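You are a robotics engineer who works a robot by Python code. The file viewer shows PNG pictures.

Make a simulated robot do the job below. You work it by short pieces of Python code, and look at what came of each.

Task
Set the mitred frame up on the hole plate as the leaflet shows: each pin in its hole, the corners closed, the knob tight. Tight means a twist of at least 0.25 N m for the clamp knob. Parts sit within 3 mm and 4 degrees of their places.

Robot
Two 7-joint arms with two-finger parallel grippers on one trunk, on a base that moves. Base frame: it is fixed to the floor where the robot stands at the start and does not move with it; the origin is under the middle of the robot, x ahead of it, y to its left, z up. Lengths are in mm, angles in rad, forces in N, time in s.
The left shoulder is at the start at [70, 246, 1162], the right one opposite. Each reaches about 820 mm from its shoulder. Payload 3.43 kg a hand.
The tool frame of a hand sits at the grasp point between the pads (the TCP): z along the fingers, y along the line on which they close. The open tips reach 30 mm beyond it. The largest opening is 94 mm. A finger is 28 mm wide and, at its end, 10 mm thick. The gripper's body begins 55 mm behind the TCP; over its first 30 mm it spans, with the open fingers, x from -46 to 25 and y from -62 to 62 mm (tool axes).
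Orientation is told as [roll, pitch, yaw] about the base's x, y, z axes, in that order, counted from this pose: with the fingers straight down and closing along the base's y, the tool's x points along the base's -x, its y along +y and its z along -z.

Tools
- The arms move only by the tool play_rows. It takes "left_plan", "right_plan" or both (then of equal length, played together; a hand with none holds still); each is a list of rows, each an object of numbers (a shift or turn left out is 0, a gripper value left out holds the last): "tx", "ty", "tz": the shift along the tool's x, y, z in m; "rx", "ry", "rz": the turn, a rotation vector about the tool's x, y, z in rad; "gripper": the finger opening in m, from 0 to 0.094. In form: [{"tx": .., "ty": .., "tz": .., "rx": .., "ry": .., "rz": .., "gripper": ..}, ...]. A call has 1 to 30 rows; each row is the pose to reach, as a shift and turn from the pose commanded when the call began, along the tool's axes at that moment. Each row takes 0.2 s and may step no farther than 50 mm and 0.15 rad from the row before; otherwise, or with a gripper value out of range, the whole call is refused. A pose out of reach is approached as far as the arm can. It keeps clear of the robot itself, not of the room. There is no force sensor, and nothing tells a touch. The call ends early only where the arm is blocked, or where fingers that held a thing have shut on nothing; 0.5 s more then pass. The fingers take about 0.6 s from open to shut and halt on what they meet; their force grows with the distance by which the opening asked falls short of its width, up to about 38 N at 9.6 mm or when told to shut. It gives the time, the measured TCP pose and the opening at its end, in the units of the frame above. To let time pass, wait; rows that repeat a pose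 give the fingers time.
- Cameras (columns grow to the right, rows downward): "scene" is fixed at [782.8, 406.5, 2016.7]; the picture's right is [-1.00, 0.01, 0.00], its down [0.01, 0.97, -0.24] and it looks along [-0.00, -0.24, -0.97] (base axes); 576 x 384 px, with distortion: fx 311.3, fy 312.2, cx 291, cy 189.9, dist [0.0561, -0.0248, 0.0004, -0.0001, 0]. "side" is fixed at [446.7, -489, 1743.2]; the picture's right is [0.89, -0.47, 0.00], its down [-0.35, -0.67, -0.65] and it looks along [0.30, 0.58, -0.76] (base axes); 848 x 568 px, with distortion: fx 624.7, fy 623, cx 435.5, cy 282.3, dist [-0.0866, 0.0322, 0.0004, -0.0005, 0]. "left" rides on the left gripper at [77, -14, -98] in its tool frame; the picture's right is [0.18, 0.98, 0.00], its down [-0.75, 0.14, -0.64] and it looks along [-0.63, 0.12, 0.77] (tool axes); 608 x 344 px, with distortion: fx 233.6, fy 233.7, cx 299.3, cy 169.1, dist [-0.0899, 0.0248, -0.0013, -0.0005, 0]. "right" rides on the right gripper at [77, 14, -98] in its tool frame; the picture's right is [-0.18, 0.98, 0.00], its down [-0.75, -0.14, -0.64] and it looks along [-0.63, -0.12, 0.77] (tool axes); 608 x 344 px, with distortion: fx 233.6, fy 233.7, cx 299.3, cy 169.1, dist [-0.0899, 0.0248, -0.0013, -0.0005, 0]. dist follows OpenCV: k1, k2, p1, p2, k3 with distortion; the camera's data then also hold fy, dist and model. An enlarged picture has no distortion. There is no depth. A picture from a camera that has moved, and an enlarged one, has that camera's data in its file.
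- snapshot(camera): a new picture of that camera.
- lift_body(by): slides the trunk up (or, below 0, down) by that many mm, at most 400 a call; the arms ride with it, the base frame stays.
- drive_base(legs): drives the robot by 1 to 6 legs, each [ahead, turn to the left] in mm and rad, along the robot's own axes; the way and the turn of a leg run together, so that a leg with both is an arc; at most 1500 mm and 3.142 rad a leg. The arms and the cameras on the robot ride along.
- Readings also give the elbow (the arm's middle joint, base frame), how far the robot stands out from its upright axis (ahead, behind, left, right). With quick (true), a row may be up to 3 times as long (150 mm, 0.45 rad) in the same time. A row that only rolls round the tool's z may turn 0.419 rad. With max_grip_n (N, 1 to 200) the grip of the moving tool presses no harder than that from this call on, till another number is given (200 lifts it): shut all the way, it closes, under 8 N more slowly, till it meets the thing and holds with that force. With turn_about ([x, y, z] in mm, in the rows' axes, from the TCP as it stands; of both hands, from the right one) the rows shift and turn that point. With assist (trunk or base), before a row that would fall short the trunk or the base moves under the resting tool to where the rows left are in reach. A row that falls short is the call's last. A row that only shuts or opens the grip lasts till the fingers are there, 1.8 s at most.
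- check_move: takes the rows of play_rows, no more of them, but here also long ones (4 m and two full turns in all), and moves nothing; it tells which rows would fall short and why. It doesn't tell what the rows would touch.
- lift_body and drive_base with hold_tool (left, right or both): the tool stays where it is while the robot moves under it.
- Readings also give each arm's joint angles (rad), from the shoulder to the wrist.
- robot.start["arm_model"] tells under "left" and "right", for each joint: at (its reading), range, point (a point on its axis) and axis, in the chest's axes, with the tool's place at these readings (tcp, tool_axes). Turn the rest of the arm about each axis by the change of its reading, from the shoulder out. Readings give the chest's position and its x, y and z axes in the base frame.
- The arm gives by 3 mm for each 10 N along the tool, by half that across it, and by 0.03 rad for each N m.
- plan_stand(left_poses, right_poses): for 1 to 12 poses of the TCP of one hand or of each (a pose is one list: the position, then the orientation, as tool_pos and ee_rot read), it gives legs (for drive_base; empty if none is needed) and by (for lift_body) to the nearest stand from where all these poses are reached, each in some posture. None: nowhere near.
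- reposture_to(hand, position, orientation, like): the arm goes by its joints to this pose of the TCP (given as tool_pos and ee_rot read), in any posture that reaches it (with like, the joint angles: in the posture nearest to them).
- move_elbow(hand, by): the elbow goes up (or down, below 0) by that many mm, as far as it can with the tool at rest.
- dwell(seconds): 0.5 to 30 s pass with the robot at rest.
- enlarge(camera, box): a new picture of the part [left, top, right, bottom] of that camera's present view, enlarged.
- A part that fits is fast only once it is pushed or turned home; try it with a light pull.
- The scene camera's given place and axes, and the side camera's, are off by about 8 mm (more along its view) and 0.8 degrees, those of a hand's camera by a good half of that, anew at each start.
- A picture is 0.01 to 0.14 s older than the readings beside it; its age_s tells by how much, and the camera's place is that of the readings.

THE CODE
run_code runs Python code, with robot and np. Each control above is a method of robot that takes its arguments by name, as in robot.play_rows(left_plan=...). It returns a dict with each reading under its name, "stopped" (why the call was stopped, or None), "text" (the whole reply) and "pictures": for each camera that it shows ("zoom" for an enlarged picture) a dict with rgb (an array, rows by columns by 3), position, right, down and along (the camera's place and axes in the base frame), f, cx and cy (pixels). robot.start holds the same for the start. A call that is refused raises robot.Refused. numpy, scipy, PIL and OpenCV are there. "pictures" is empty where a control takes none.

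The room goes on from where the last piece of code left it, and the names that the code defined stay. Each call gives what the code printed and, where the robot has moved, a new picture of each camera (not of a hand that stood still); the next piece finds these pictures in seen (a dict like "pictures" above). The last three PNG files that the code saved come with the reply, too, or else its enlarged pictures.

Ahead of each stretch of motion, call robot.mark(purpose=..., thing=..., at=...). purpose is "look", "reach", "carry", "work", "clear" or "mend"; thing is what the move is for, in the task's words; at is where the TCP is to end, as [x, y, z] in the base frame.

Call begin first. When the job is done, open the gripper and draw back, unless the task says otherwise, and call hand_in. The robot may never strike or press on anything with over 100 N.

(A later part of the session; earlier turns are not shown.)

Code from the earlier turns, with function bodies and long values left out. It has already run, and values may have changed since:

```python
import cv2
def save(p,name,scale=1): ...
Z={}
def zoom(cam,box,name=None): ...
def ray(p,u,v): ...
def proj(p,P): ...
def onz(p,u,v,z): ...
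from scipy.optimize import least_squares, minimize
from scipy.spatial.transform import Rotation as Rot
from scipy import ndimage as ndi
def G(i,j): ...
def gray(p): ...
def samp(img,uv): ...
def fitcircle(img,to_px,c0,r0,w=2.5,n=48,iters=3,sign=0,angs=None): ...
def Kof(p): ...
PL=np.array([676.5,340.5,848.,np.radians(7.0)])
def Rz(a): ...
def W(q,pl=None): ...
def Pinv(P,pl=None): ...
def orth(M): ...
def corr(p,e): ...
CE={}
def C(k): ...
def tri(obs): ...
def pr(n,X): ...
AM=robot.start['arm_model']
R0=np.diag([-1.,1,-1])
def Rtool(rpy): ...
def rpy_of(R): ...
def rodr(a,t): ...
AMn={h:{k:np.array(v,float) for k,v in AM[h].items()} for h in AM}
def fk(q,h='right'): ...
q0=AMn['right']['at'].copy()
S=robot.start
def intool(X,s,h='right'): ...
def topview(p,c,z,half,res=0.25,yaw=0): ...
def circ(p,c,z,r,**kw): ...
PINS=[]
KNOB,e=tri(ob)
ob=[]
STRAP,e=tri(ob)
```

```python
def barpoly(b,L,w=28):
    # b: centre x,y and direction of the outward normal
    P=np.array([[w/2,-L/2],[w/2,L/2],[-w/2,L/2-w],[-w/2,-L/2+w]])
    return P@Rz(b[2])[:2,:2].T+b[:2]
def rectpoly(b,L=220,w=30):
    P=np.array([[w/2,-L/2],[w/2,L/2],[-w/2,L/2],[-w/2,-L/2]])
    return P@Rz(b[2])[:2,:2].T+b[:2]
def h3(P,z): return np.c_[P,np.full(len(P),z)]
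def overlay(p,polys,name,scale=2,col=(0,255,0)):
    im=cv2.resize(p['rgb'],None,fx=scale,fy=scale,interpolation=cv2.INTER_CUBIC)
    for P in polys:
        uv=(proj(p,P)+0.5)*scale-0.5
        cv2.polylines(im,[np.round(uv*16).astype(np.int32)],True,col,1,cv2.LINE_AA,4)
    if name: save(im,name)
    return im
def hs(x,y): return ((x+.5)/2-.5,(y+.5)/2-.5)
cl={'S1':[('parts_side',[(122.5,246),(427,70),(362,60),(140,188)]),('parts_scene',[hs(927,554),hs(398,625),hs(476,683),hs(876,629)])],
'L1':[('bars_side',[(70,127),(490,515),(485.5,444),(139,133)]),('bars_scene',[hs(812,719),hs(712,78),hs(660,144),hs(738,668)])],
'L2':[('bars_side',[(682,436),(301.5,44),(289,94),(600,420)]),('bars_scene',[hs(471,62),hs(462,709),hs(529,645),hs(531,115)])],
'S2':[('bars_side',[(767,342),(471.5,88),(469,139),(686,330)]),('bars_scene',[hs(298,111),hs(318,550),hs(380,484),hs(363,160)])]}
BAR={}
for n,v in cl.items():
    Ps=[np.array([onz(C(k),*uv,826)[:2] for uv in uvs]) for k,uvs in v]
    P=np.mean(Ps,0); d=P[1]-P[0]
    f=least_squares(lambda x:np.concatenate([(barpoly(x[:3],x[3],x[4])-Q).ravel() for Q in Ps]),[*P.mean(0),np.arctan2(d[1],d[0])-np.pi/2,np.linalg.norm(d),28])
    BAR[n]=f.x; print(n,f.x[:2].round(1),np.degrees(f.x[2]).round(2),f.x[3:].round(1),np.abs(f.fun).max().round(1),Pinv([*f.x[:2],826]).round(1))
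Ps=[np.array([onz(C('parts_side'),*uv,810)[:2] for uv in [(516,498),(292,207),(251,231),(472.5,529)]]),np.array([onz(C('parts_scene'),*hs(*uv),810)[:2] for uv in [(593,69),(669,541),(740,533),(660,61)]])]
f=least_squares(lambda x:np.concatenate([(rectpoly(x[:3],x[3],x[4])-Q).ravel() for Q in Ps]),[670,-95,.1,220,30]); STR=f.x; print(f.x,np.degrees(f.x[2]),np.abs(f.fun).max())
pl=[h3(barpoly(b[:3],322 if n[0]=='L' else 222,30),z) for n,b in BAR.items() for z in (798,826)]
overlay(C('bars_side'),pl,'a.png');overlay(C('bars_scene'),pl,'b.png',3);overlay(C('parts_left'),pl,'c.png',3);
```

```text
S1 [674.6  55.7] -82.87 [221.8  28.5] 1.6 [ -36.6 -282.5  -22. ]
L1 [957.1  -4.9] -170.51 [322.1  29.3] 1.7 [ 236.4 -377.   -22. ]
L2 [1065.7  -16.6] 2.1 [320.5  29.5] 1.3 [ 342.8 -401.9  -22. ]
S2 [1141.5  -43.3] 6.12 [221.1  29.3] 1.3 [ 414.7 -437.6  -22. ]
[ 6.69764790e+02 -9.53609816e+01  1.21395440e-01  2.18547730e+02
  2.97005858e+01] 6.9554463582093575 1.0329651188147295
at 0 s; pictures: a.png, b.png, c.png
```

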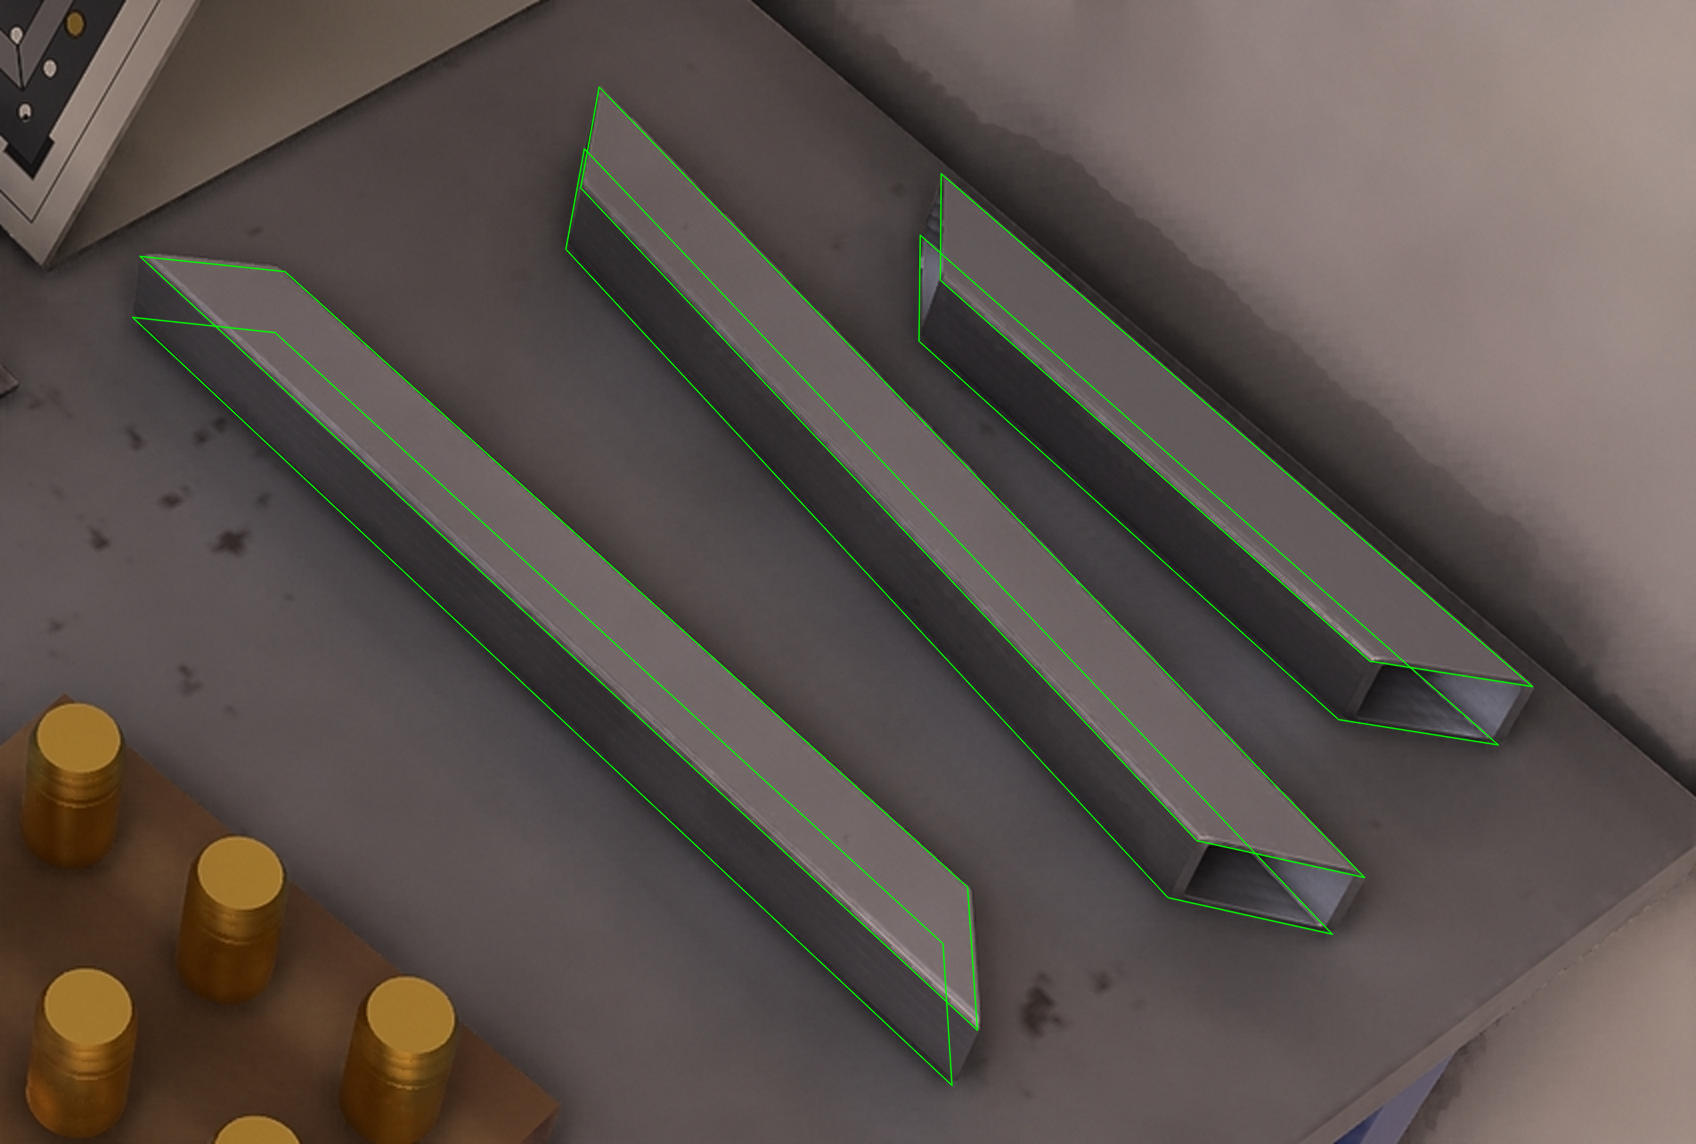

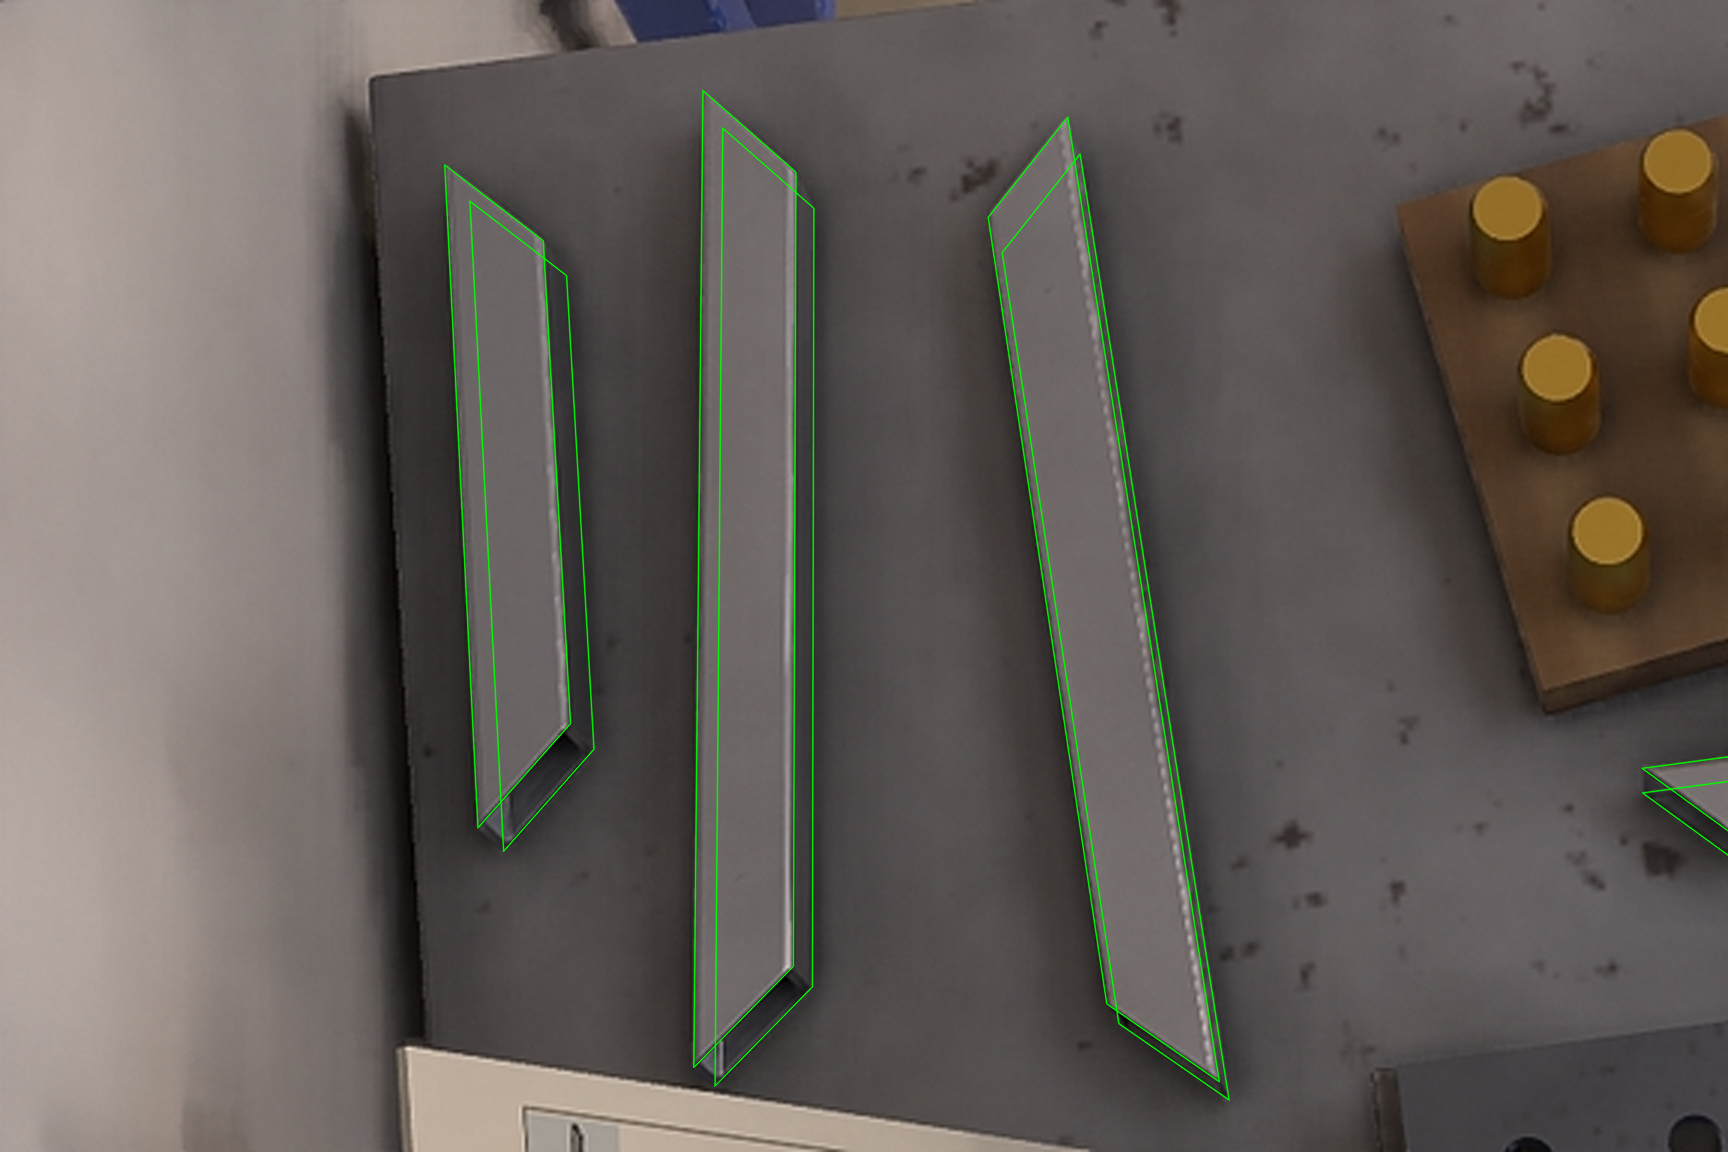

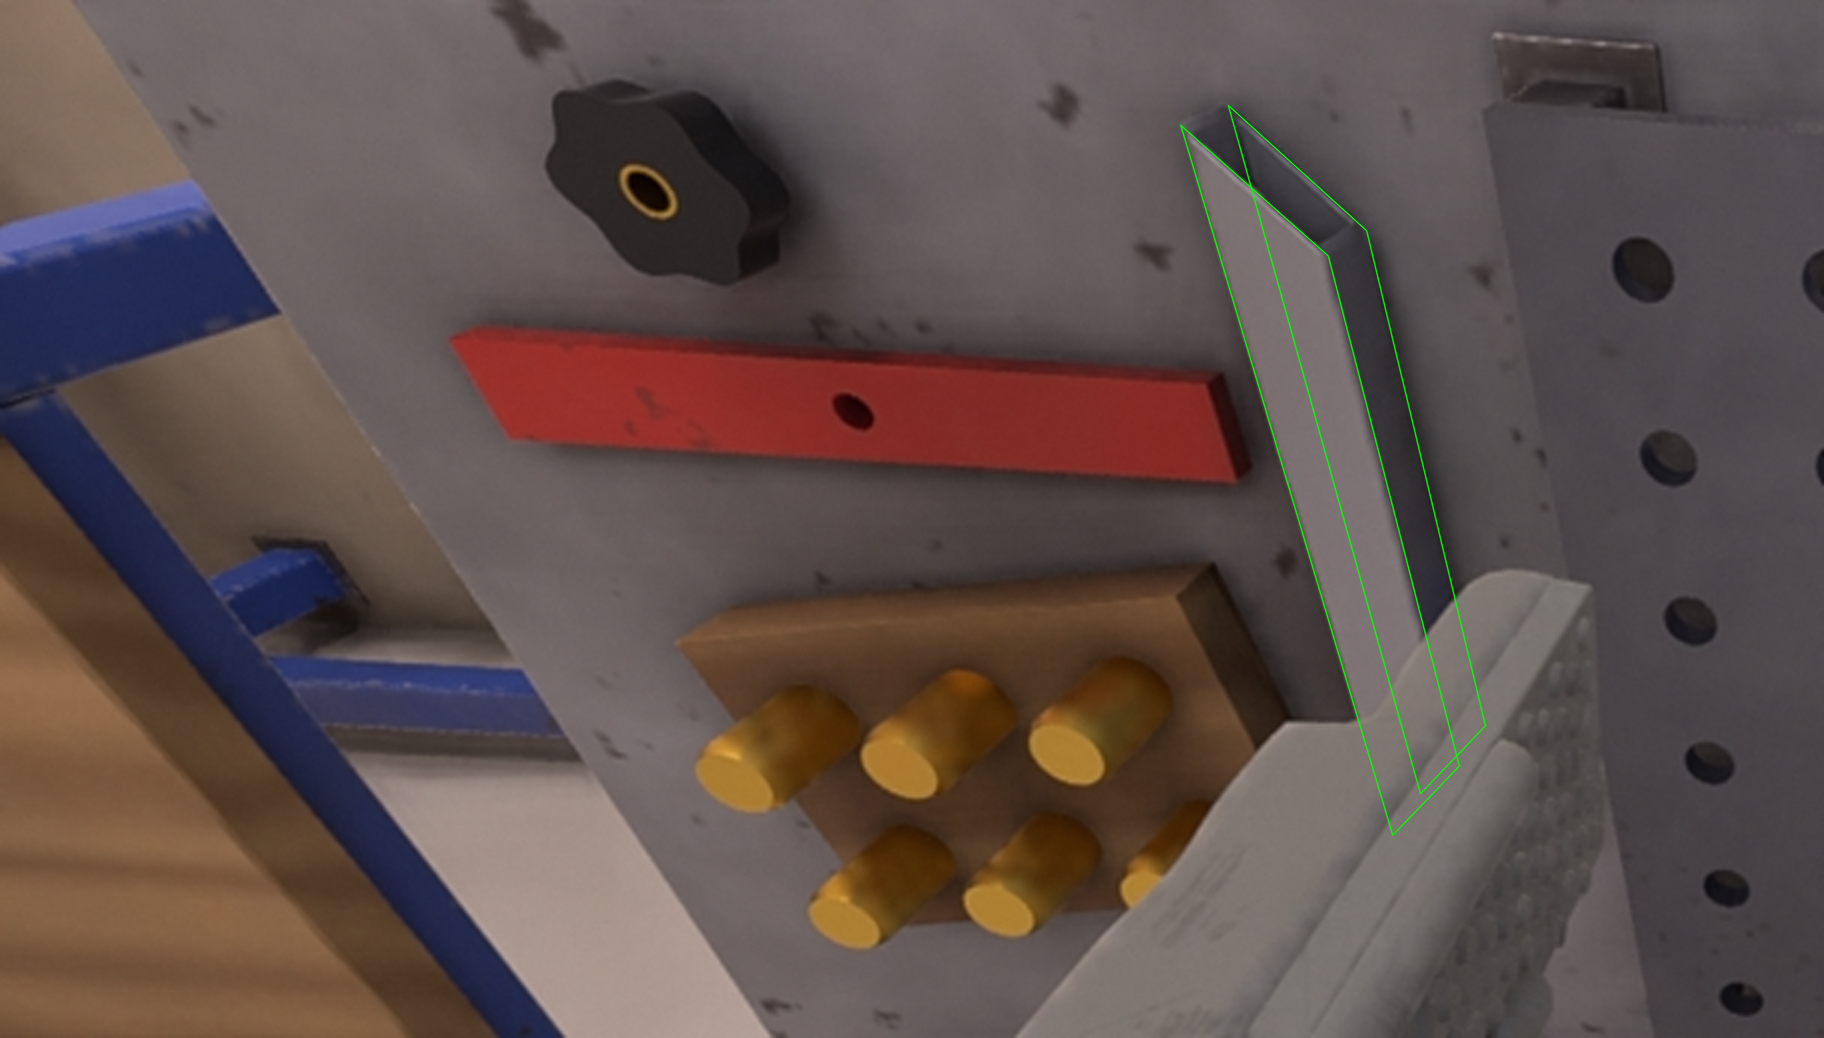

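```python
def ik(q,P,R,h='right',it=6,ns=0.05):
    m=AMn[h]; lo,hi=m['range'].T; mid=(lo+hi)/2; q=q.copy()
    for _ in range(it):
        p,r,pts,ax=fk(q,h)
        e=np.r_[(P-p)/300,Rot.from_matrix(R@r.T).as_rotvec()]
        J=np.r_[np.cross(ax,p-pts).T/300,ax.T]
        Ji=J.T@np.linalg.inv(J@J.T+1e-4*np.eye(6))
        g=-((q-mid)/(hi-lo)*2)**5
        q=np.clip(q+np.clip(Ji@e,-.3,.3)+(np.eye(7)-Ji@J)@g*ns,lo,hi)
    p,r,pts,ax=fk(q,h); return q,np.linalg.norm(P-p),pts
def simpath(st,way,q=None,verbose=True):
    Rb=Rz(np.radians(st[2])); tb=np.array([st[0],st[1],st[3]])
    q=q0.copy() if q is None else np.array(q); p,r,_,_=fk(q); cur=np.r_[Rb@p+tb,np.degrees(rpy_of(Rb@r)[2])]
    if verbose: print('stand',st,'hand',cur.round(),'shoulder',(Rb@[70,-246,0]+tb).round(),'chest corner',(Rb@[132,-163,-157]+tb).round(),'left',(Rb@[518,276,32]+tb).round())
    for n,w in way:
        w=np.array(w,float); N=int(max(np.linalg.norm(w[:3]-cur[:3])/40,abs(w[3]-cur[3])/10))+1
        for s in np.arange(1,N+1)/N:
            x=cur+(w-cur)*s; q,e,pts=ik(q,Rb.T@(x[:3]-tb),Rb.T@Rtool([0,0,np.radians(x[3])]),it=4)
        cur=w
        if n and verbose: print('  %-8s'%n,q.round(2),'err %.1f'%e,'elbow',(Rb@pts[3]+tb).round())
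    return q
def wp(u,v,z,y): return [*W([u,v,0])[:2],z,y]
way=[('',[780,-60,1000,16]),('pin',[743,-23,865,16]),('pinL',wp(25,175,890,30)),('pinN',wp(-125,75,890,60)),('pinN2',wp(-125,-75,890,60)),('pinF',wp(125,75,890,30)),
('L2',[1066,-17,835,92]),('L2p',wp(96,0,885,97)),('L1',[957,-5,835,99]),('L1p',wp(-96,0,885,97)),('S1',[675,56,835,7]),('S1p',wp(0,-146,885,7)),
('S2',[1141,-43,835,-84]),('S2p',wp(0,146,885,7)),('strap',[670,-95,830,97]),('strapp',wp(0,0,910,7)),('knob',[609,-117,840,0]),('knobp',wp(0,0,950,0))]
for st in [(320,170,45,1130),(350,220,35,1130),(375,225,60,1162),(280,220,15,1162)]: simpath(st,way)
```

```text
stand (320, 170, 45, 1130) hand [ 640.  332. 1172.   45.] shoulder [ 543.   46. 1130.] chest corner [529. 148. 973.] left [ 491.  731. 1162.]
  pin      [ 1.08  2.53  1.47  2.51  1.1   1.22 -2.87] err 46.6 elbow [ 539. -228. 1231.]
  pinL     [ 1.43  0.32  1.6   1.52  0.83  1.88 -2.28] err 0.0 elbow [ 787.  199. 1090.]
  pinN     [ 1.49  0.39  1.48  2.12  0.88  1.82 -2.23] err 0.0 elbow [ 799.  183. 1106.]
  pinN2    [ 1.57  0.86  1.33  2.51  0.81  1.76 -2.13] err 54.7 elbow [ 834.   53. 1123.]
  pinF     [ 1.65  0.69  1.34  1.69  1.11  1.65 -2.39] err 0.0 elbow [ 829.  102. 1142.]
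  L2       [ 2.08  1.57  0.74  1.28  1.23  1.51 -3.  ] err 0.0 elbow [ 769. -139. 1122.]
  L2p      [ 2.19  0.7   0.69  2.01  1.54  1.18 -3.  ] err 0.0 elbow [ 809.   66. 1248.]
  L1       [ 2.97  0.99 -0.81  1.92  1.73  0.76 -3.  ] err 68.5 elbow [ 754. -102. 1266.]
  L1p      [ 2.33  0.31  0.81  2.38  1.62  0.9  -2.63] err 0.0 elbow [ 746.  153. 1309.]
  S1       [ 2.97  0.47 -0.82  2.51  0.9   0.32 -1.27] err 174.0 elbow [ 694.  -16. 1372.]
  S1p      [ 2.85 -0.38 -0.01  2.51  1.23 -0.48 -0.18] err 62.5 elbow [ 542.  196. 1379.]
  S2       [ 1.67  0.71 -0.77  0.62  1.17 -1.41  1.52] err 0.0 elbow [ 835.   46. 1130.]
  S2p      [ 2.48 -0.4   0.35  1.7   0.36 -0.79  1.29] err 7.3 elbow [ 587.  262. 1320.]
  strap    [ 2.57  0.51 -1.33  2.51 -1.46  0.54 -1.09] err 65.9 elbow [ 757.   24. 1327.]
  strapp   [ 2.92 -0.4   0.22  2.27 -2.41  0.79  3.  ] err 42.7 elbow [ 520.  190. 1381.]
  knob     [ 2.97  0.23 -1.84  2.51 -2.47  0.14  1.32] err 180.7 elbow [ 639.    7. 1402.]
  knobp    [ 2.97 -0.4   0.21  2.28 -2.46  0.96  3.  ] err 35.0 elbow [ 512.  182. 1385.]
stand (350, 220, 35, 1130) hand [ 693.  324. 1172.   35.] shoulder [ 548.   59. 1130.] chest corner [552. 162. 973.] left [ 616.  743. 1162.]
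  pin      [ 0.96  2.44  1.58  2.51  1.14  1.15 -2.9 ] err 47.5 elbow [ 534. -208. 1245.]
  pinL     [ 1.37  0.18  1.64  1.59  0.74  1.96 -2.3 ] err 0.0 elbow [ 796.  202. 1075.]
  pinN     [ 1.44  0.24  1.49  2.17  0.8   1.88 -2.24] err 0.0 elbow [ 805.  190. 1091.]
  pinN2    [ 1.53  0.73  1.34  2.51  0.76  1.81 -2.14] err 72.9 elbow [ 839.   52. 1113.]
  pinF     [ 1.62  0.56  1.38  1.75  1.08  1.68 -2.38] err 0.0 elbow [ 836.  102. 1137.]
  L2       [ 2.28  1.27  0.31  1.3   1.59  1.29 -3.  ] err 0.0 elbow [ 779. -114. 1170.]
  L2p      [ 2.2   0.55  0.74  2.06  1.59  1.11 -3.  ] err 0.0 elbow [ 807.   76. 1263.]
  L1       [ 2.97  1.1  -0.55  1.87  1.63  0.95 -3.  ] err 22.1 elbow [ 738. -133. 1241.]
  L1p      [ 2.32  0.18  0.92  2.42  1.61  0.87 -2.58] err 0.0 elbow [ 748.  163. 1314.]
  S1       [ 2.97  0.45 -0.76  2.51  0.91  0.33 -1.41] err 186.9 elbow [ 684.  -22. 1375.]
  S1p      [ 2.95 -0.39  0.16  2.51  1.2  -0.45 -0.2 ] err 88.2 elbow [ 548.  197. 1386.]
  S2       [ 1.69  0.56 -0.74  0.66  1.13 -1.38  1.48] err 0.0 elbow [ 839.   54. 1137.]
  S2p      [ 2.54 -0.4   0.56  1.76  0.2  -0.75  1.38] err 15.3 elbow [ 613.  259. 1331.]
  strap    [ 2.45  0.44 -1.21  2.51 -1.5   0.6  -1.12] err 53.2 elbow [ 770.   34. 1317.]
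  strapp   [ 2.97 -0.4   0.45  2.32 -2.41  0.75  3.  ] err 39.7 elbow [ 536.  202. 1383.]
  knob     [ 2.97  0.41 -1.8   2.51 -2.37  0.04  1.15] err 129.3 elbow [ 661.  -37. 1381.]
  knobp    [ 2.97 -0.4   0.45  2.34 -2.47  0.93  3.  ] err 63.4 elbow [ 536.  202. 1383.]
stand (375, 225, 60, 1162) hand [ 642.  464. 1204.   60.] shoulder [ 623.  163. 1162.] chest corner [ 582.  258. 1005.] left [ 395.  812. 1194.]
  pin      [ 0.41  2.57  0.98  2.51  1.67  0.14 -3.  ] err 31.3 elbow [ 725.  -19. 1366.]
  pinL     [-0.96  2.57  2.57  2.51  2.86 -0.38 -1.92] err 392.8 elbow [ 874.  255. 1276.]
  pinN     [-0.91  2.57  2.57  2.51  2.86 -0.87 -3.  ] err 346.5 elbow [ 871.  250. 1287.]
  pinN2    [-0.59  2.57  2.57  2.51  2.86 -0.83 -3.  ] err 324.3 elbow [ 847.  207. 1343.]
  pinF     [-0.58  2.57  2.57  2.51  2.34  0.39 -1.74] err 257.3 elbow [ 846.  206. 1344.]
  L2       [ 1.14  2.12  1.3   1.5   1.58  1.13 -3.  ] err 0.0 elbow [ 790.  -71. 1208.]
  L2p      [ 0.06  1.6   2.57  2.51  0.78  1.67 -3.  ] err 67.6 elbow [ 887.   39. 1155.]
  L1       [ 0.93  2.37  1.29  1.96  1.58  0.86 -3.  ] err 0.1 elbow [ 738.  -84. 1267.]
  L1p      [ 1.01  2.57  2.03  2.51  1.29  1.11 -3.  ] err 418.3 elbow [ 686.  -89. 1295.]
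  S1       [ 0.47  2.57  0.84  2.51 -0.02  0.42 -1.44] err 142.8 elbow [ 715.  -31. 1359.]
  S1p      [ 0.16  2.57  2.02  2.51  0.87  0.45 -1.25] err 242.6 elbow [ 768.   53. 1390.]
  S2       [ 0.63  1.84  1.52  1.02  2.1   1.12 -2.03] err 0.0 elbow [ 857.   -7. 1200.]
  S2p      [ 0.99  0.79  1.86  2.21  0.45  2.09 -1.6 ] err 0.0 elbow [ 880.  235. 1046.]
  strap    [ 0.64  2.57  0.55  2.36 -0.82 -0.07 -2.27] err 37.3 elbow [ 691.  -62. 1334.]
  strapp   [-0.09  1.84  2.57  2.51  0.82  1.5  -1.28] err 168.4 elbow [ 884.   47. 1222.]
  knob     [ 0.67  2.57  0.37  2.31 -0.43 -0.16 -1.17] err 52.4 elbow [ 683.  -68. 1330.]
  knobp    [ 0.2   2.55  2.57  2.51  1.6   0.89 -1.27] err 220.6 elbow [ 765.   56. 1393.]
stand (280, 220, 15, 1162) hand [ 638.  200. 1204.   15.] shoulder [ 411.    0. 1162.] chest corner [ 450.   97. 1005.] left [ 709.  621. 1194.]
  pin      [ 2.23  1.45  0.54  2.16  1.01  1.45 -2.88] err 0.0 elbow [ 538. -262. 1173.]
  pinL     [ 1.64 -0.39  1.16  0.9   1.47  1.51 -2.62] err 0.0 elbow [ 625.  198. 1169.]
  pinN     [ 1.79 -0.07  1.2   1.83  1.32  1.35 -2.47] err 0.0 elbow [ 671.  120. 1215.]
  pinN2    [ 1.93  0.38  1.03  2.33  1.21  1.24 -2.41] err 0.0 elbow [ 690.  -12. 1246.]
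  pinF     [ 1.67 -0.12  1.1   0.97  1.52  1.47 -2.82] err 0.0 elbow [ 670.  133. 1178.]
  L2       [-0.57  0.48 -0.33  0.03  0.34  2.26 -2.7 ] err 811.0 elbow [ 294. -179.  965.]
  L2p      [-1.15  0.2   0.84  0.03  1.58  2.02 -3.  ] err 1143.8 elbow [ 158. -104. 1063.]
  L1       [-1.15 -0.1  -0.38  0.03  0.44  2.86 -3.  ] err 1018.6 elbow [ 141.  -54. 1070.]
  L1p      [-1.15 -0.05  0.23  0.03  1.33  2.56 -3.  ] err 906.6 elbow [ 140.  -51. 1071.]
  S1       [ 2.97  2.57 -0.37  0.03  1.34  0.47 -3.  ] err 659.0 elbow [ 434. -148.  912.]
  S1p      [ 2.97  2.57  0.25  0.03  1.92  0.47 -3.  ] err 760.5 elbow [ 441. -162.  922.]
  S2       [ 2.97  2.57 -0.85  0.03  0.63  1.07 -3.  ] err 993.4 elbow [ 423. -141.  908.]
  S2p      [ 2.97  1.67  0.58  0.03  1.86  1.07 -3.  ] err 1166.4 elbow [ 508. -274. 1146.]
  strap    [ 2.14  2.57  0.05  0.03  1.59  0.17 -3.  ] err 843.4 elbow [ 271. -202. 1006.]
  strapp   [ 1.73  0.16  2.57  0.07  2.37 -2.86  3.  ] err 657.8 elbow [ 691.   43. 1232.]
  knob     [ 0.22  2.16  2.09  2.47  1.15  0.75 -2.45] err 0.0 elbow [ 462. -250. 1301.]
  knobp    [ 1.24  0.31  1.83  1.82  0.49  2.24 -2.25] err 0.0 elbow [ 689.   11. 1076.]
at 0 s; pictures: none, as the robot has not moved
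```

```python
def mkrow(P0,R0_,P,R,g=None):
    t=R0_.T@(np.asarray(P,float)-P0)/1000; r=Rot.from_matrix(R0_.T@R).as_rotvec()
    d=dict(tx=float(t[0]),ty=float(t[1]),tz=float(t[2]),rx=float(r[0]),ry=float(r[1]),rz=float(r[2]))
    if g is not None: d['gripper']=float(g)/1000
    return d
def Ry_(deg): return Rtool([0,0,np.radians(deg)])
def chk(st,way):
    Rb=Rz(np.radians(st[2])); tb=np.array([st[0],st[1],st[3]-1162])
    P0=np.array(S['right_tool_pos']); Rr=Rtool(S['right_ee_rot'])
    rows=[mkrow(P0,Rr,Rb.T@(np.array(w[:3])-tb),Rb.T@Ry_(w[3])) for n,w in way]
    print(robot.check_move(right_plan=rows)['text'])
def stand(sh,th,z=1162): 
    b=np.array([*sh,0])-Rz(np.radians(th))@[70,-246,0]; return (round(b[0]),round(b[1]),th,z)
Y=-74
wayA=[('',[780,-60,1000,Y]),('pin',[743,-23,865,Y]),('pinL',wp(25,175,890,Y)),('pin',[773,-129,865,Y]),('pinN',wp(-125,75,890,Y)),('pinN2',wp(-125,-75,930,Y)),('pinF',wp(125,75,890,Y)),('pinR',wp(-25,-175,930,Y)),
('L1',[957,-5,830,-80]),('L1p',wp(-96,0,930,-83)),('S1',[675,56,830,-173]),('S1p',wp(0,-146,930,-173)),
('S2p',wp(0,146,885,-173)),('strap',[670,-95,830,-83]),('strapup',[670,-95,950,-83]),('strapp',wp(0,0,910,-173)),('knob',[609,-117,840,-90]),('knobup',[650,0,950,-90]),('knobp',wp(0,0,950,-90))]
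for st in [stand((375,20),15),stand((375,20),25)]:
    simpath(st,wayA); chk(st,wayA)
```

```text
stand (244, 240, 15, 1162) hand [ 602.  220. 1204.   15.] shoulder [ 375.   20. 1162.] chest corner [ 414.  117. 1005.] left [ 673.  641. 1194.]
  pin      [ 2.07  1.42  0.72  2.01  1.07  1.44 -1.43] err 0.0 elbow [ 512. -236. 1173.]
  pinL     [ 1.61 -0.31  1.21  0.89  1.38  1.55 -0.88] err 0.0 elbow [ 604.  200. 1161.]
  pin      [ 2.08  1.58  0.76  1.79  1.06  1.52 -1.81] err 0.0 elbow [ 476. -253. 1153.]
  pinN     [ 1.68  0.08  1.26  1.86  1.16  1.48 -0.26] err 0.0 elbow [ 654.  101. 1185.]
  pinN2    [ 1.86  0.62  1.19  2.35  1.16  1.49 -0.34] err 0.0 elbow [ 649.  -56. 1223.]
  pinF     [ 1.6  -0.07  1.19  0.88  1.39  1.55 -1.13] err 0.0 elbow [ 640.  142. 1161.]
  pinR     [ 1.97  0.96  1.02  2.22  1.19  1.5  -0.84] err 0.0 elbow [ 605. -149. 1221.]
  L1       [ 1.54  0.67  1.04  0.79  1.57  1.39 -1.84] err 0.0 elbow [ 650.  -72. 1140.]
  L1p      [ 1.83  0.35  1.23  2.06  1.25  1.47 -0.21] err 0.0 elbow [ 659.   20. 1225.]
  S1       [1.75 1.31 0.91 2.22 0.91 1.37 0.71] err 0.0 elbow [ 543. -218. 1162.]
  S1p      [1.85 0.86 1.15 2.09 1.17 1.55 0.87] err 0.0 elbow [ 626. -121. 1208.]
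  S2p      [ 1.59 -0.15  1.28  1.18  1.25  1.56  0.99] err 0.0 elbow [ 630.  162. 1159.]
  strap    [ 2.08  1.91  0.69  2.17  0.73  1.61 -1.54] err 0.0 elbow [ 392. -264. 1104.]
  strapup  [ 2.01  1.94  1.13  2.28  0.76  2.03 -1.74] err 0.0 elbow [ 383. -267. 1117.]
  strapp   [1.72 0.36 1.25 1.76 1.21 1.52 1.06] err 0.0 elbow [ 665.   18. 1194.]
  knob     [ 1.84  2.16  0.92  2.34  0.67  1.64 -1.53] err 0.0 elbow [ 315. -259. 1108.]
  knobup   [ 2.01  1.72  1.07  2.43  0.86  1.92 -1.2 ] err 0.0 elbow [ 441. -263. 1142.]
  knobp    [ 1.8   0.38  1.28  1.78  1.27  1.58 -0.43] err 0.0 elbow [ 661.   14. 1216.]
Traceback (most recent call last):
  File "code15", line 20, in <module>
    simpath(st,wayA); chk(st,wayA)
                      ~~~^^^^^^^^^
  File "code15", line 12, in chk
    print(robot.check_move(right_plan=rows)['text'])
          ~~~~~~~~~~~~~~~~^^^^^^^^^^^^^^^^^
Refused: row 11 goes too far
at 0 s; pictures: scene, side
```

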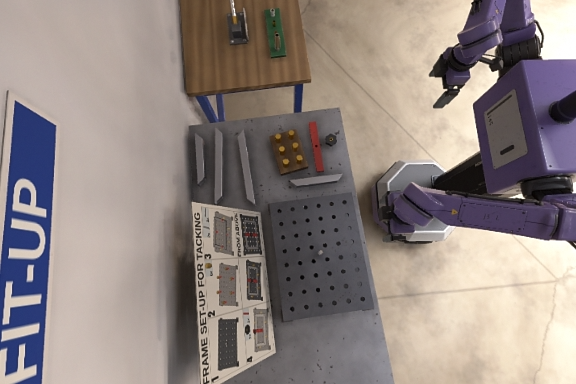

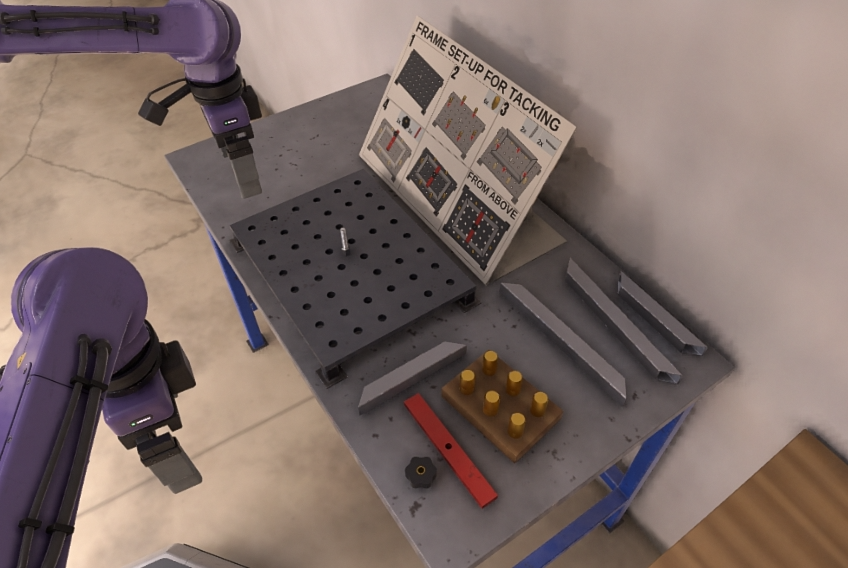

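```python
wayB=[('',[900,0,980,-88]),('L2',[1066,-17,830,-88]),('',[1066,-17,950,-88]),('',[850,-40,950,-88]),('',wp(96,0,950,-83)),('L2p',wp(96,0,882,-83)),('',[850,0,980,-88]),('',[1141,-43,900,-84]),('S2',[1141,-43,832,-84]),('',[900,0,950,-120]),('S2p',wp(0,146,885,-173))]
for st in [stand((375,20),25)]:
    simpath(st,wayA); chk(st,wayA[:10]); chk(st,wayA[:1]+wayA[9:])
    stB=(round(st[0]+215*np.cos(np.radians(25))),round(st[1]+215*np.sin(np.radians(25))),25,1162)
    simpath(stB,wayB); chk(stB,wayB)
```

```text
stand (208, 213, 25, 1162) hand [ 564.  255. 1204.   25.] shoulder [ 375.   20. 1162.] chest corner [ 397.  121. 1005.] left [ 561.  682. 1194.]
  pin      [ 2.26  1.68  0.61  2.02  0.9   1.61 -1.51] err 0.0 elbow [ 501. -242. 1133.]
  pinL     [ 1.65 -0.16  1.11  0.89  1.51  1.5  -0.88] err 0.0 elbow [ 600.  204. 1171.]
  pin      [ 2.18  1.83  0.78  1.79  0.86  1.69 -1.89] err 0.0 elbow [ 466. -253. 1113.]
  pinN     [ 1.76  0.22  1.17  1.85  1.26  1.4  -0.23] err 0.0 elbow [ 650.  107. 1205.]
  pinN2    [ 1.97  0.75  1.05  2.34  1.22  1.43 -0.32] err 0.0 elbow [ 647.  -51. 1239.]
  pinF     [ 1.64  0.08  1.12  0.88  1.48  1.51 -1.13] err 0.0 elbow [ 638.  145. 1168.]
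  pinR     [ 2.1   1.12  0.87  2.22  1.18  1.5  -0.84] err 0.0 elbow [ 605. -150. 1220.]
  L1       [ 1.58  0.83  0.94  0.79  1.66  1.35 -1.84] err 0.0 elbow [ 652.  -69. 1146.]
  L1p      [ 1.9   0.5   1.14  2.06  1.3   1.42 -0.19] err 0.0 elbow [ 657.   23. 1237.]
  S1       [1.88 1.49 0.78 2.22 0.89 1.39 0.69] err 0.0 elbow [ 541. -220. 1156.]
  S1p      [1.95 1.01 1.02 2.09 1.19 1.53 0.88] err 0.0 elbow [ 626. -120. 1213.]
  S2p      [1.63 0.01 1.21 1.18 1.33 1.51 1.  ] err 0.0 elbow [ 627.  165. 1169.]
  strap    [ 1.95  2.08  0.85  2.17  0.71  1.63 -1.55] err 0.0 elbow [ 391. -264. 1099.]
  strapup  [ 1.84  2.1   1.31  2.28  0.79  2.   -1.72] err 0.0 elbow [ 383. -269. 1123.]
  strapp   [1.72 0.54 1.23 1.76 1.2  1.53 1.06] err 0.0 elbow [ 665.   18. 1191.]
  knob     [ 1.67  2.28  1.04  2.34  0.74  1.55 -1.46] err 0.0 elbow [ 325. -265. 1130.]
  knobup   [ 1.78  1.89  1.3   2.43  0.86  1.92 -1.2 ] err 0.0 elbow [ 442. -263. 1142.]
  knobp    [ 1.72  0.57  1.34  1.78  1.16  1.68 -0.45] err 0.0 elbow [ 665.    9. 1194.]
every row is in reach
right hand would fall short: row 3, 4, 5, 6, 8, 9 (row 3: joint 7 at its end (1 is at the shoulder); short by 129.0 mm and 2.007 rad; another posture of the arm reaches the last pose; with assist the robot looks for a place from which the rows are in reach)
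stand (403, 304, 25, 1162) hand [ 759.  346. 1204.   25.] shoulder [ 570.  111. 1162.] chest corner [ 592.  212. 1005.] left [ 756.  773. 1194.]
  L2       [ 2.07  1.2   0.43  1.31  1.65  1.16 -1.6 ] err 0.0 elbow [ 786.  -82. 1194.]
  L2p      [ 2.    0.61  0.87  2.24  1.26  1.19 -0.08] err 0.0 elbow [ 846.   77. 1249.]
  S2       [ 1.56  0.99  0.9   0.69  1.73  1.37 -2.04] err 0.0 elbow [ 828.  -23. 1143.]
  S2p      [1.72 0.12 1.21 1.97 1.17 1.42 1.73] err 0.0 elbow [ 835.  226. 1195.]
right hand would fall short: row 5, 11 (row 5: joint 4 at its end (1 is at the shoulder); short by 249.0 mm and 0.07 rad; another posture of the arm reaches the last pose; with assist the robot looks for a place from which the rows are in reach)
at 0 s; pictures: scene, side
```

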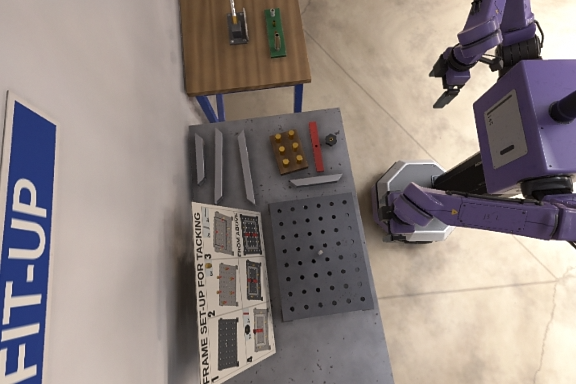

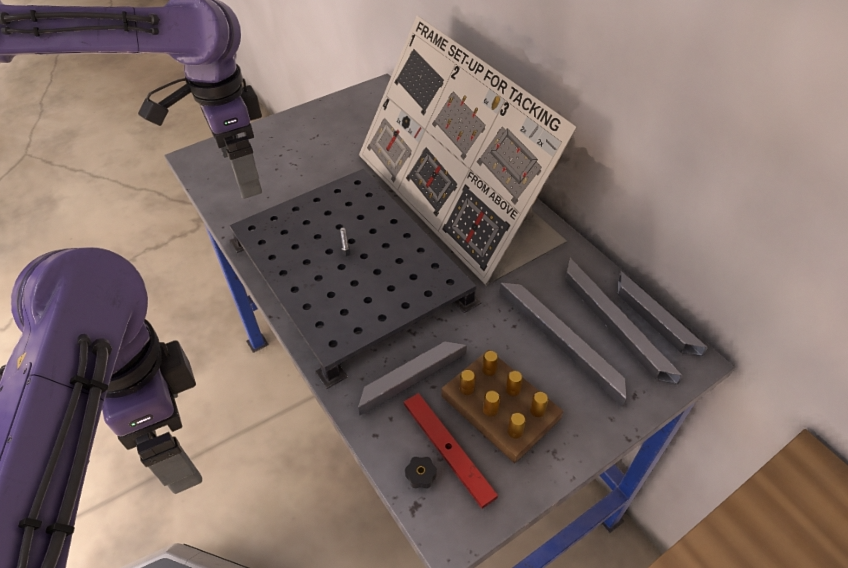

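```python
def toolpose_from_cam(p,h='right'):
    p0=S['pictures'][h]; 
    return None
sc=[('lf_side','left',(1,-1),(369.5,274)),('lf_side','left',(-1,-1),(436.5,255.5)),('rf_side','right',(1,-1),(359,350)),('rf_side','right',(-1,-1),(459,306.5)),
('rf_scene','right',(-1,1),hs(564,520.5)),('rf_scene','right',(1,1),hs(635,520))]
CT={h:intool(S['pictures'][h]['position'],S,h) for h in ['left','right']}; print(CT)
def res(x):
    out=[]; Rw=Rz(x[3]); 
    tw=lambda P:Rw@(P-PL[:3])+PL[:3]+x[:3]
    for k,h,(sx,sy),uv in sc:
        P=tw(np.array(S[h+'_tool_pos'])+Rtool(S[h+'_ee_rot'])@[sx*x[4],sy*x[5],x[6]])
        o,d=ray(C(k),*uv); out+=list(np.cross(P-o,d)/0.5)
    for h in ['left','right']: out+=list((tw(S['pictures'][h]['position'])-C('full_'+h)['position'])/3)
    # tip edges: z=30
    for k,h,y,uv in [('rf_scene','right',-47,hs(340,277)),('lf_side','left',47,(312,286))]:
        A=tw(np.array(S[h+'_tool_pos'])+Rtool(S[h+'_ee_rot'])@[0,y,30]); o,d=ray(C(k),*uv); n=np.cross(d,Rw@[1,0,0]); out.append((A-o)@n/np.linalg.norm(n)/0.5)
    return np.array(out)
f=least_squares(res,[0,0,0,0,9,62,-45]); print(f.x.round(3),f.fun.round(1)); print(np.sqrt(np.diag(np.linalg.inv(f.jac.T@f.jac))).round(3))
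Z['fing_right']=zoom('right',[120,80,470,270]); 
pl=[np.array(S['right_tool_pos'])+np.array([[14,y,30],[-14,y,30],[-14,y,-30],[14,y,-30]])@Rtool(S['right_ee_rot']).T for y in (47,-47)]
im=overlay(Z['fing_right'],pl,'a.png',2)
x=f.x; overlay(C('fing_right'),[(P-PL[:3])@Rz(x[3]).T+PL[:3]+x[:3] for P in pl],'b.png',2);
```

```text
{'left': array([ 75.38871116, -15.57559224, -97.95097322]), 'right': array([ 77.79606113,  13.09601574, -96.00920395])}
[ 2.3030e+00 -5.1960e+00 -7.6900e-01 -1.0000e-03  7.4770e+00  6.3699e+01
 -4.7969e+01] [ 0.5 -0.1 -0.   0.   0.   0.  -0.3  0.3  0.2 -0.   0.3  0.2  0.  -0.4
  0.2  0.1 -0.3  0.1  0.9 -1.4 -0.1 -1.2 -0.6 -0.8 -0.1 -0.3]
[0.454 0.426 0.503 0.001 0.213 0.521 0.828]
at 0 s; pictures: a.png, b.png
```

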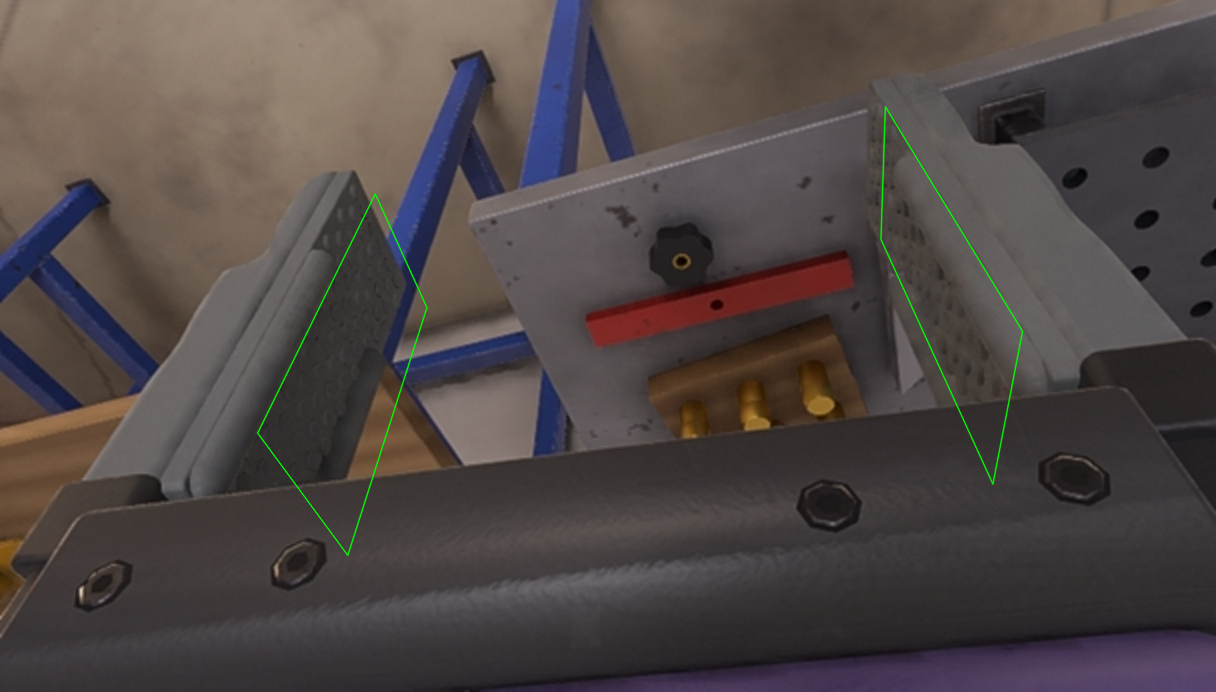

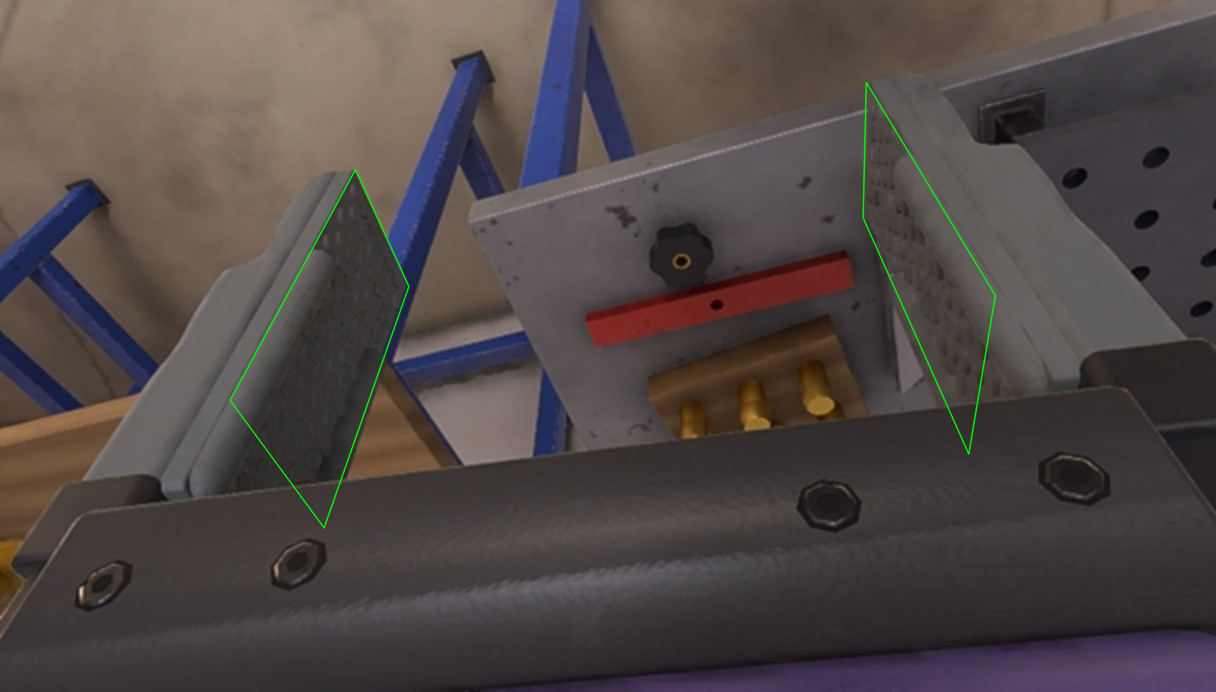

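```python
OFF=f.x[:4].copy(); SCREW=f.x[4:].copy()
def zoom_at(cam,X,half,cur=None,e=None):
    p=corr(S['pictures'][cam] if cur is None else cur,CE[cam] if e is None else e); u,v=proj(p,X)[0]
    H_,W_=p['rgb'].shape[:2]; hh=half*H_/W_
    u=np.clip(u,half,W_-half); v=np.clip(v,hh,H_-hh)
    return corr(zoom(cam,[int(round(u-half)),int(round(v-hh)),int(round(u+half)),int(round(v+hh))]),CE[cam] if e is None else e)
def edgepts(p,A,B,w=2.0,n=20,lo=.2,hi=.8,sign=0,img=None):
    """edge points near the 3D horizontal segment AB; returns pixels"""
    img=gray(p) if img is None else img
    A=np.array(A,float);B=np.array(B,float); d=(B-A)/np.linalg.norm(B-A); nn=np.array([d[1],-d[0],0])
    t=np.linspace(lo,hi,n); s=np.linspace(-w,w,41)
    P=A+(B-A)*t[:,None,None]+nn*s[None,:,None]
    I=samp(img,proj(p,P.reshape(-1,3)).reshape(n,41,2))
    g=ndi.gaussian_filter1d(I,1.5,axis=1,order=1,mode='nearest')
    g=np.linalg.norm(g,axis=2) if g.ndim==3 else (np.abs(g) if sign==0 else g*sign)
    k=np.clip(g.argmax(1),1,39); a=np.arange(n); y0,y1,y2=g[a,k-1],g[a,k],g[a,k+1]
    off=s[k]+np.clip(0.5*(y0-y2)/(y0-2*y1+y2-1e-9),-1,1)*(s[1]-s[0])
    return proj(p,A+(B-A)*t[:,None]+nn*off[:,None]),off
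BZ={}; tiles=[]
for n,b in BAR.items():
    L=322 if n[0]=='L' else 222; P=h3(barpoly(b[:3],L,30),828); row=[]
    for cam,half in [('side',70),('scene',48)]:
        for e,(i,j) in enumerate([(1,2),(3,0)]):
            p=zoom_at(cam,(P[i]+P[j])/2,half); BZ[n,cam,e]=p
            uv,off=edgepts(p,P[i],P[j]); print(n,cam,e,np.median(off).round(2),np.std(off).round(2))
            c=(P[i]+P[j])/2; t=topview(p,c,828,25,0.2,b[2]).copy()
            Q=(P-c)@Rz(b[2]); q=np.c_[(25-Q[:,1])/.2,(25-Q[:,0])/.2]
            for a in q: cv2.circle(t,tuple(np.round(a).astype(int)),2,(0,255,0),-1)
            row.append(t)
    tiles.append(np.hstack(row))
save(np.clip(np.vstack(tiles)*1.5,0,255).astype(np.uint8),'a.png')
KZ={c:zoom_at(c,KNOB,h) for c,h in [('side',50),('scene',30),('right',30),('left',35)]}
save(np.hstack([topview(KZ[c],KNOB,826,40,0.2) for c in KZ]),'b.png')
```

```text
S1 side 0 -0.43 0.06
S1 side 1 0.01 0.04
S1 scene 0 -0.12 0.1
S1 scene 1 0.62 0.64
L1 side 0 0.41 0.02
L1 side 1 -0.31 0.08
L1 scene 0 -0.49 0.05
L1 scene 1 -0.23 0.07
L2 side 0 -0.51 0.38
L2 side 1 0.11 0.49
L2 scene 0 0.23 0.15
L2 scene 1 -0.31 0.04
S2 side 0 -0.44 0.17
S2 side 1 0.36 0.69
S2 scene 0 0.64 0.19
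S2 scene 1 -0.22 0.04
at 0 s; pictures: a.png, b.png
```

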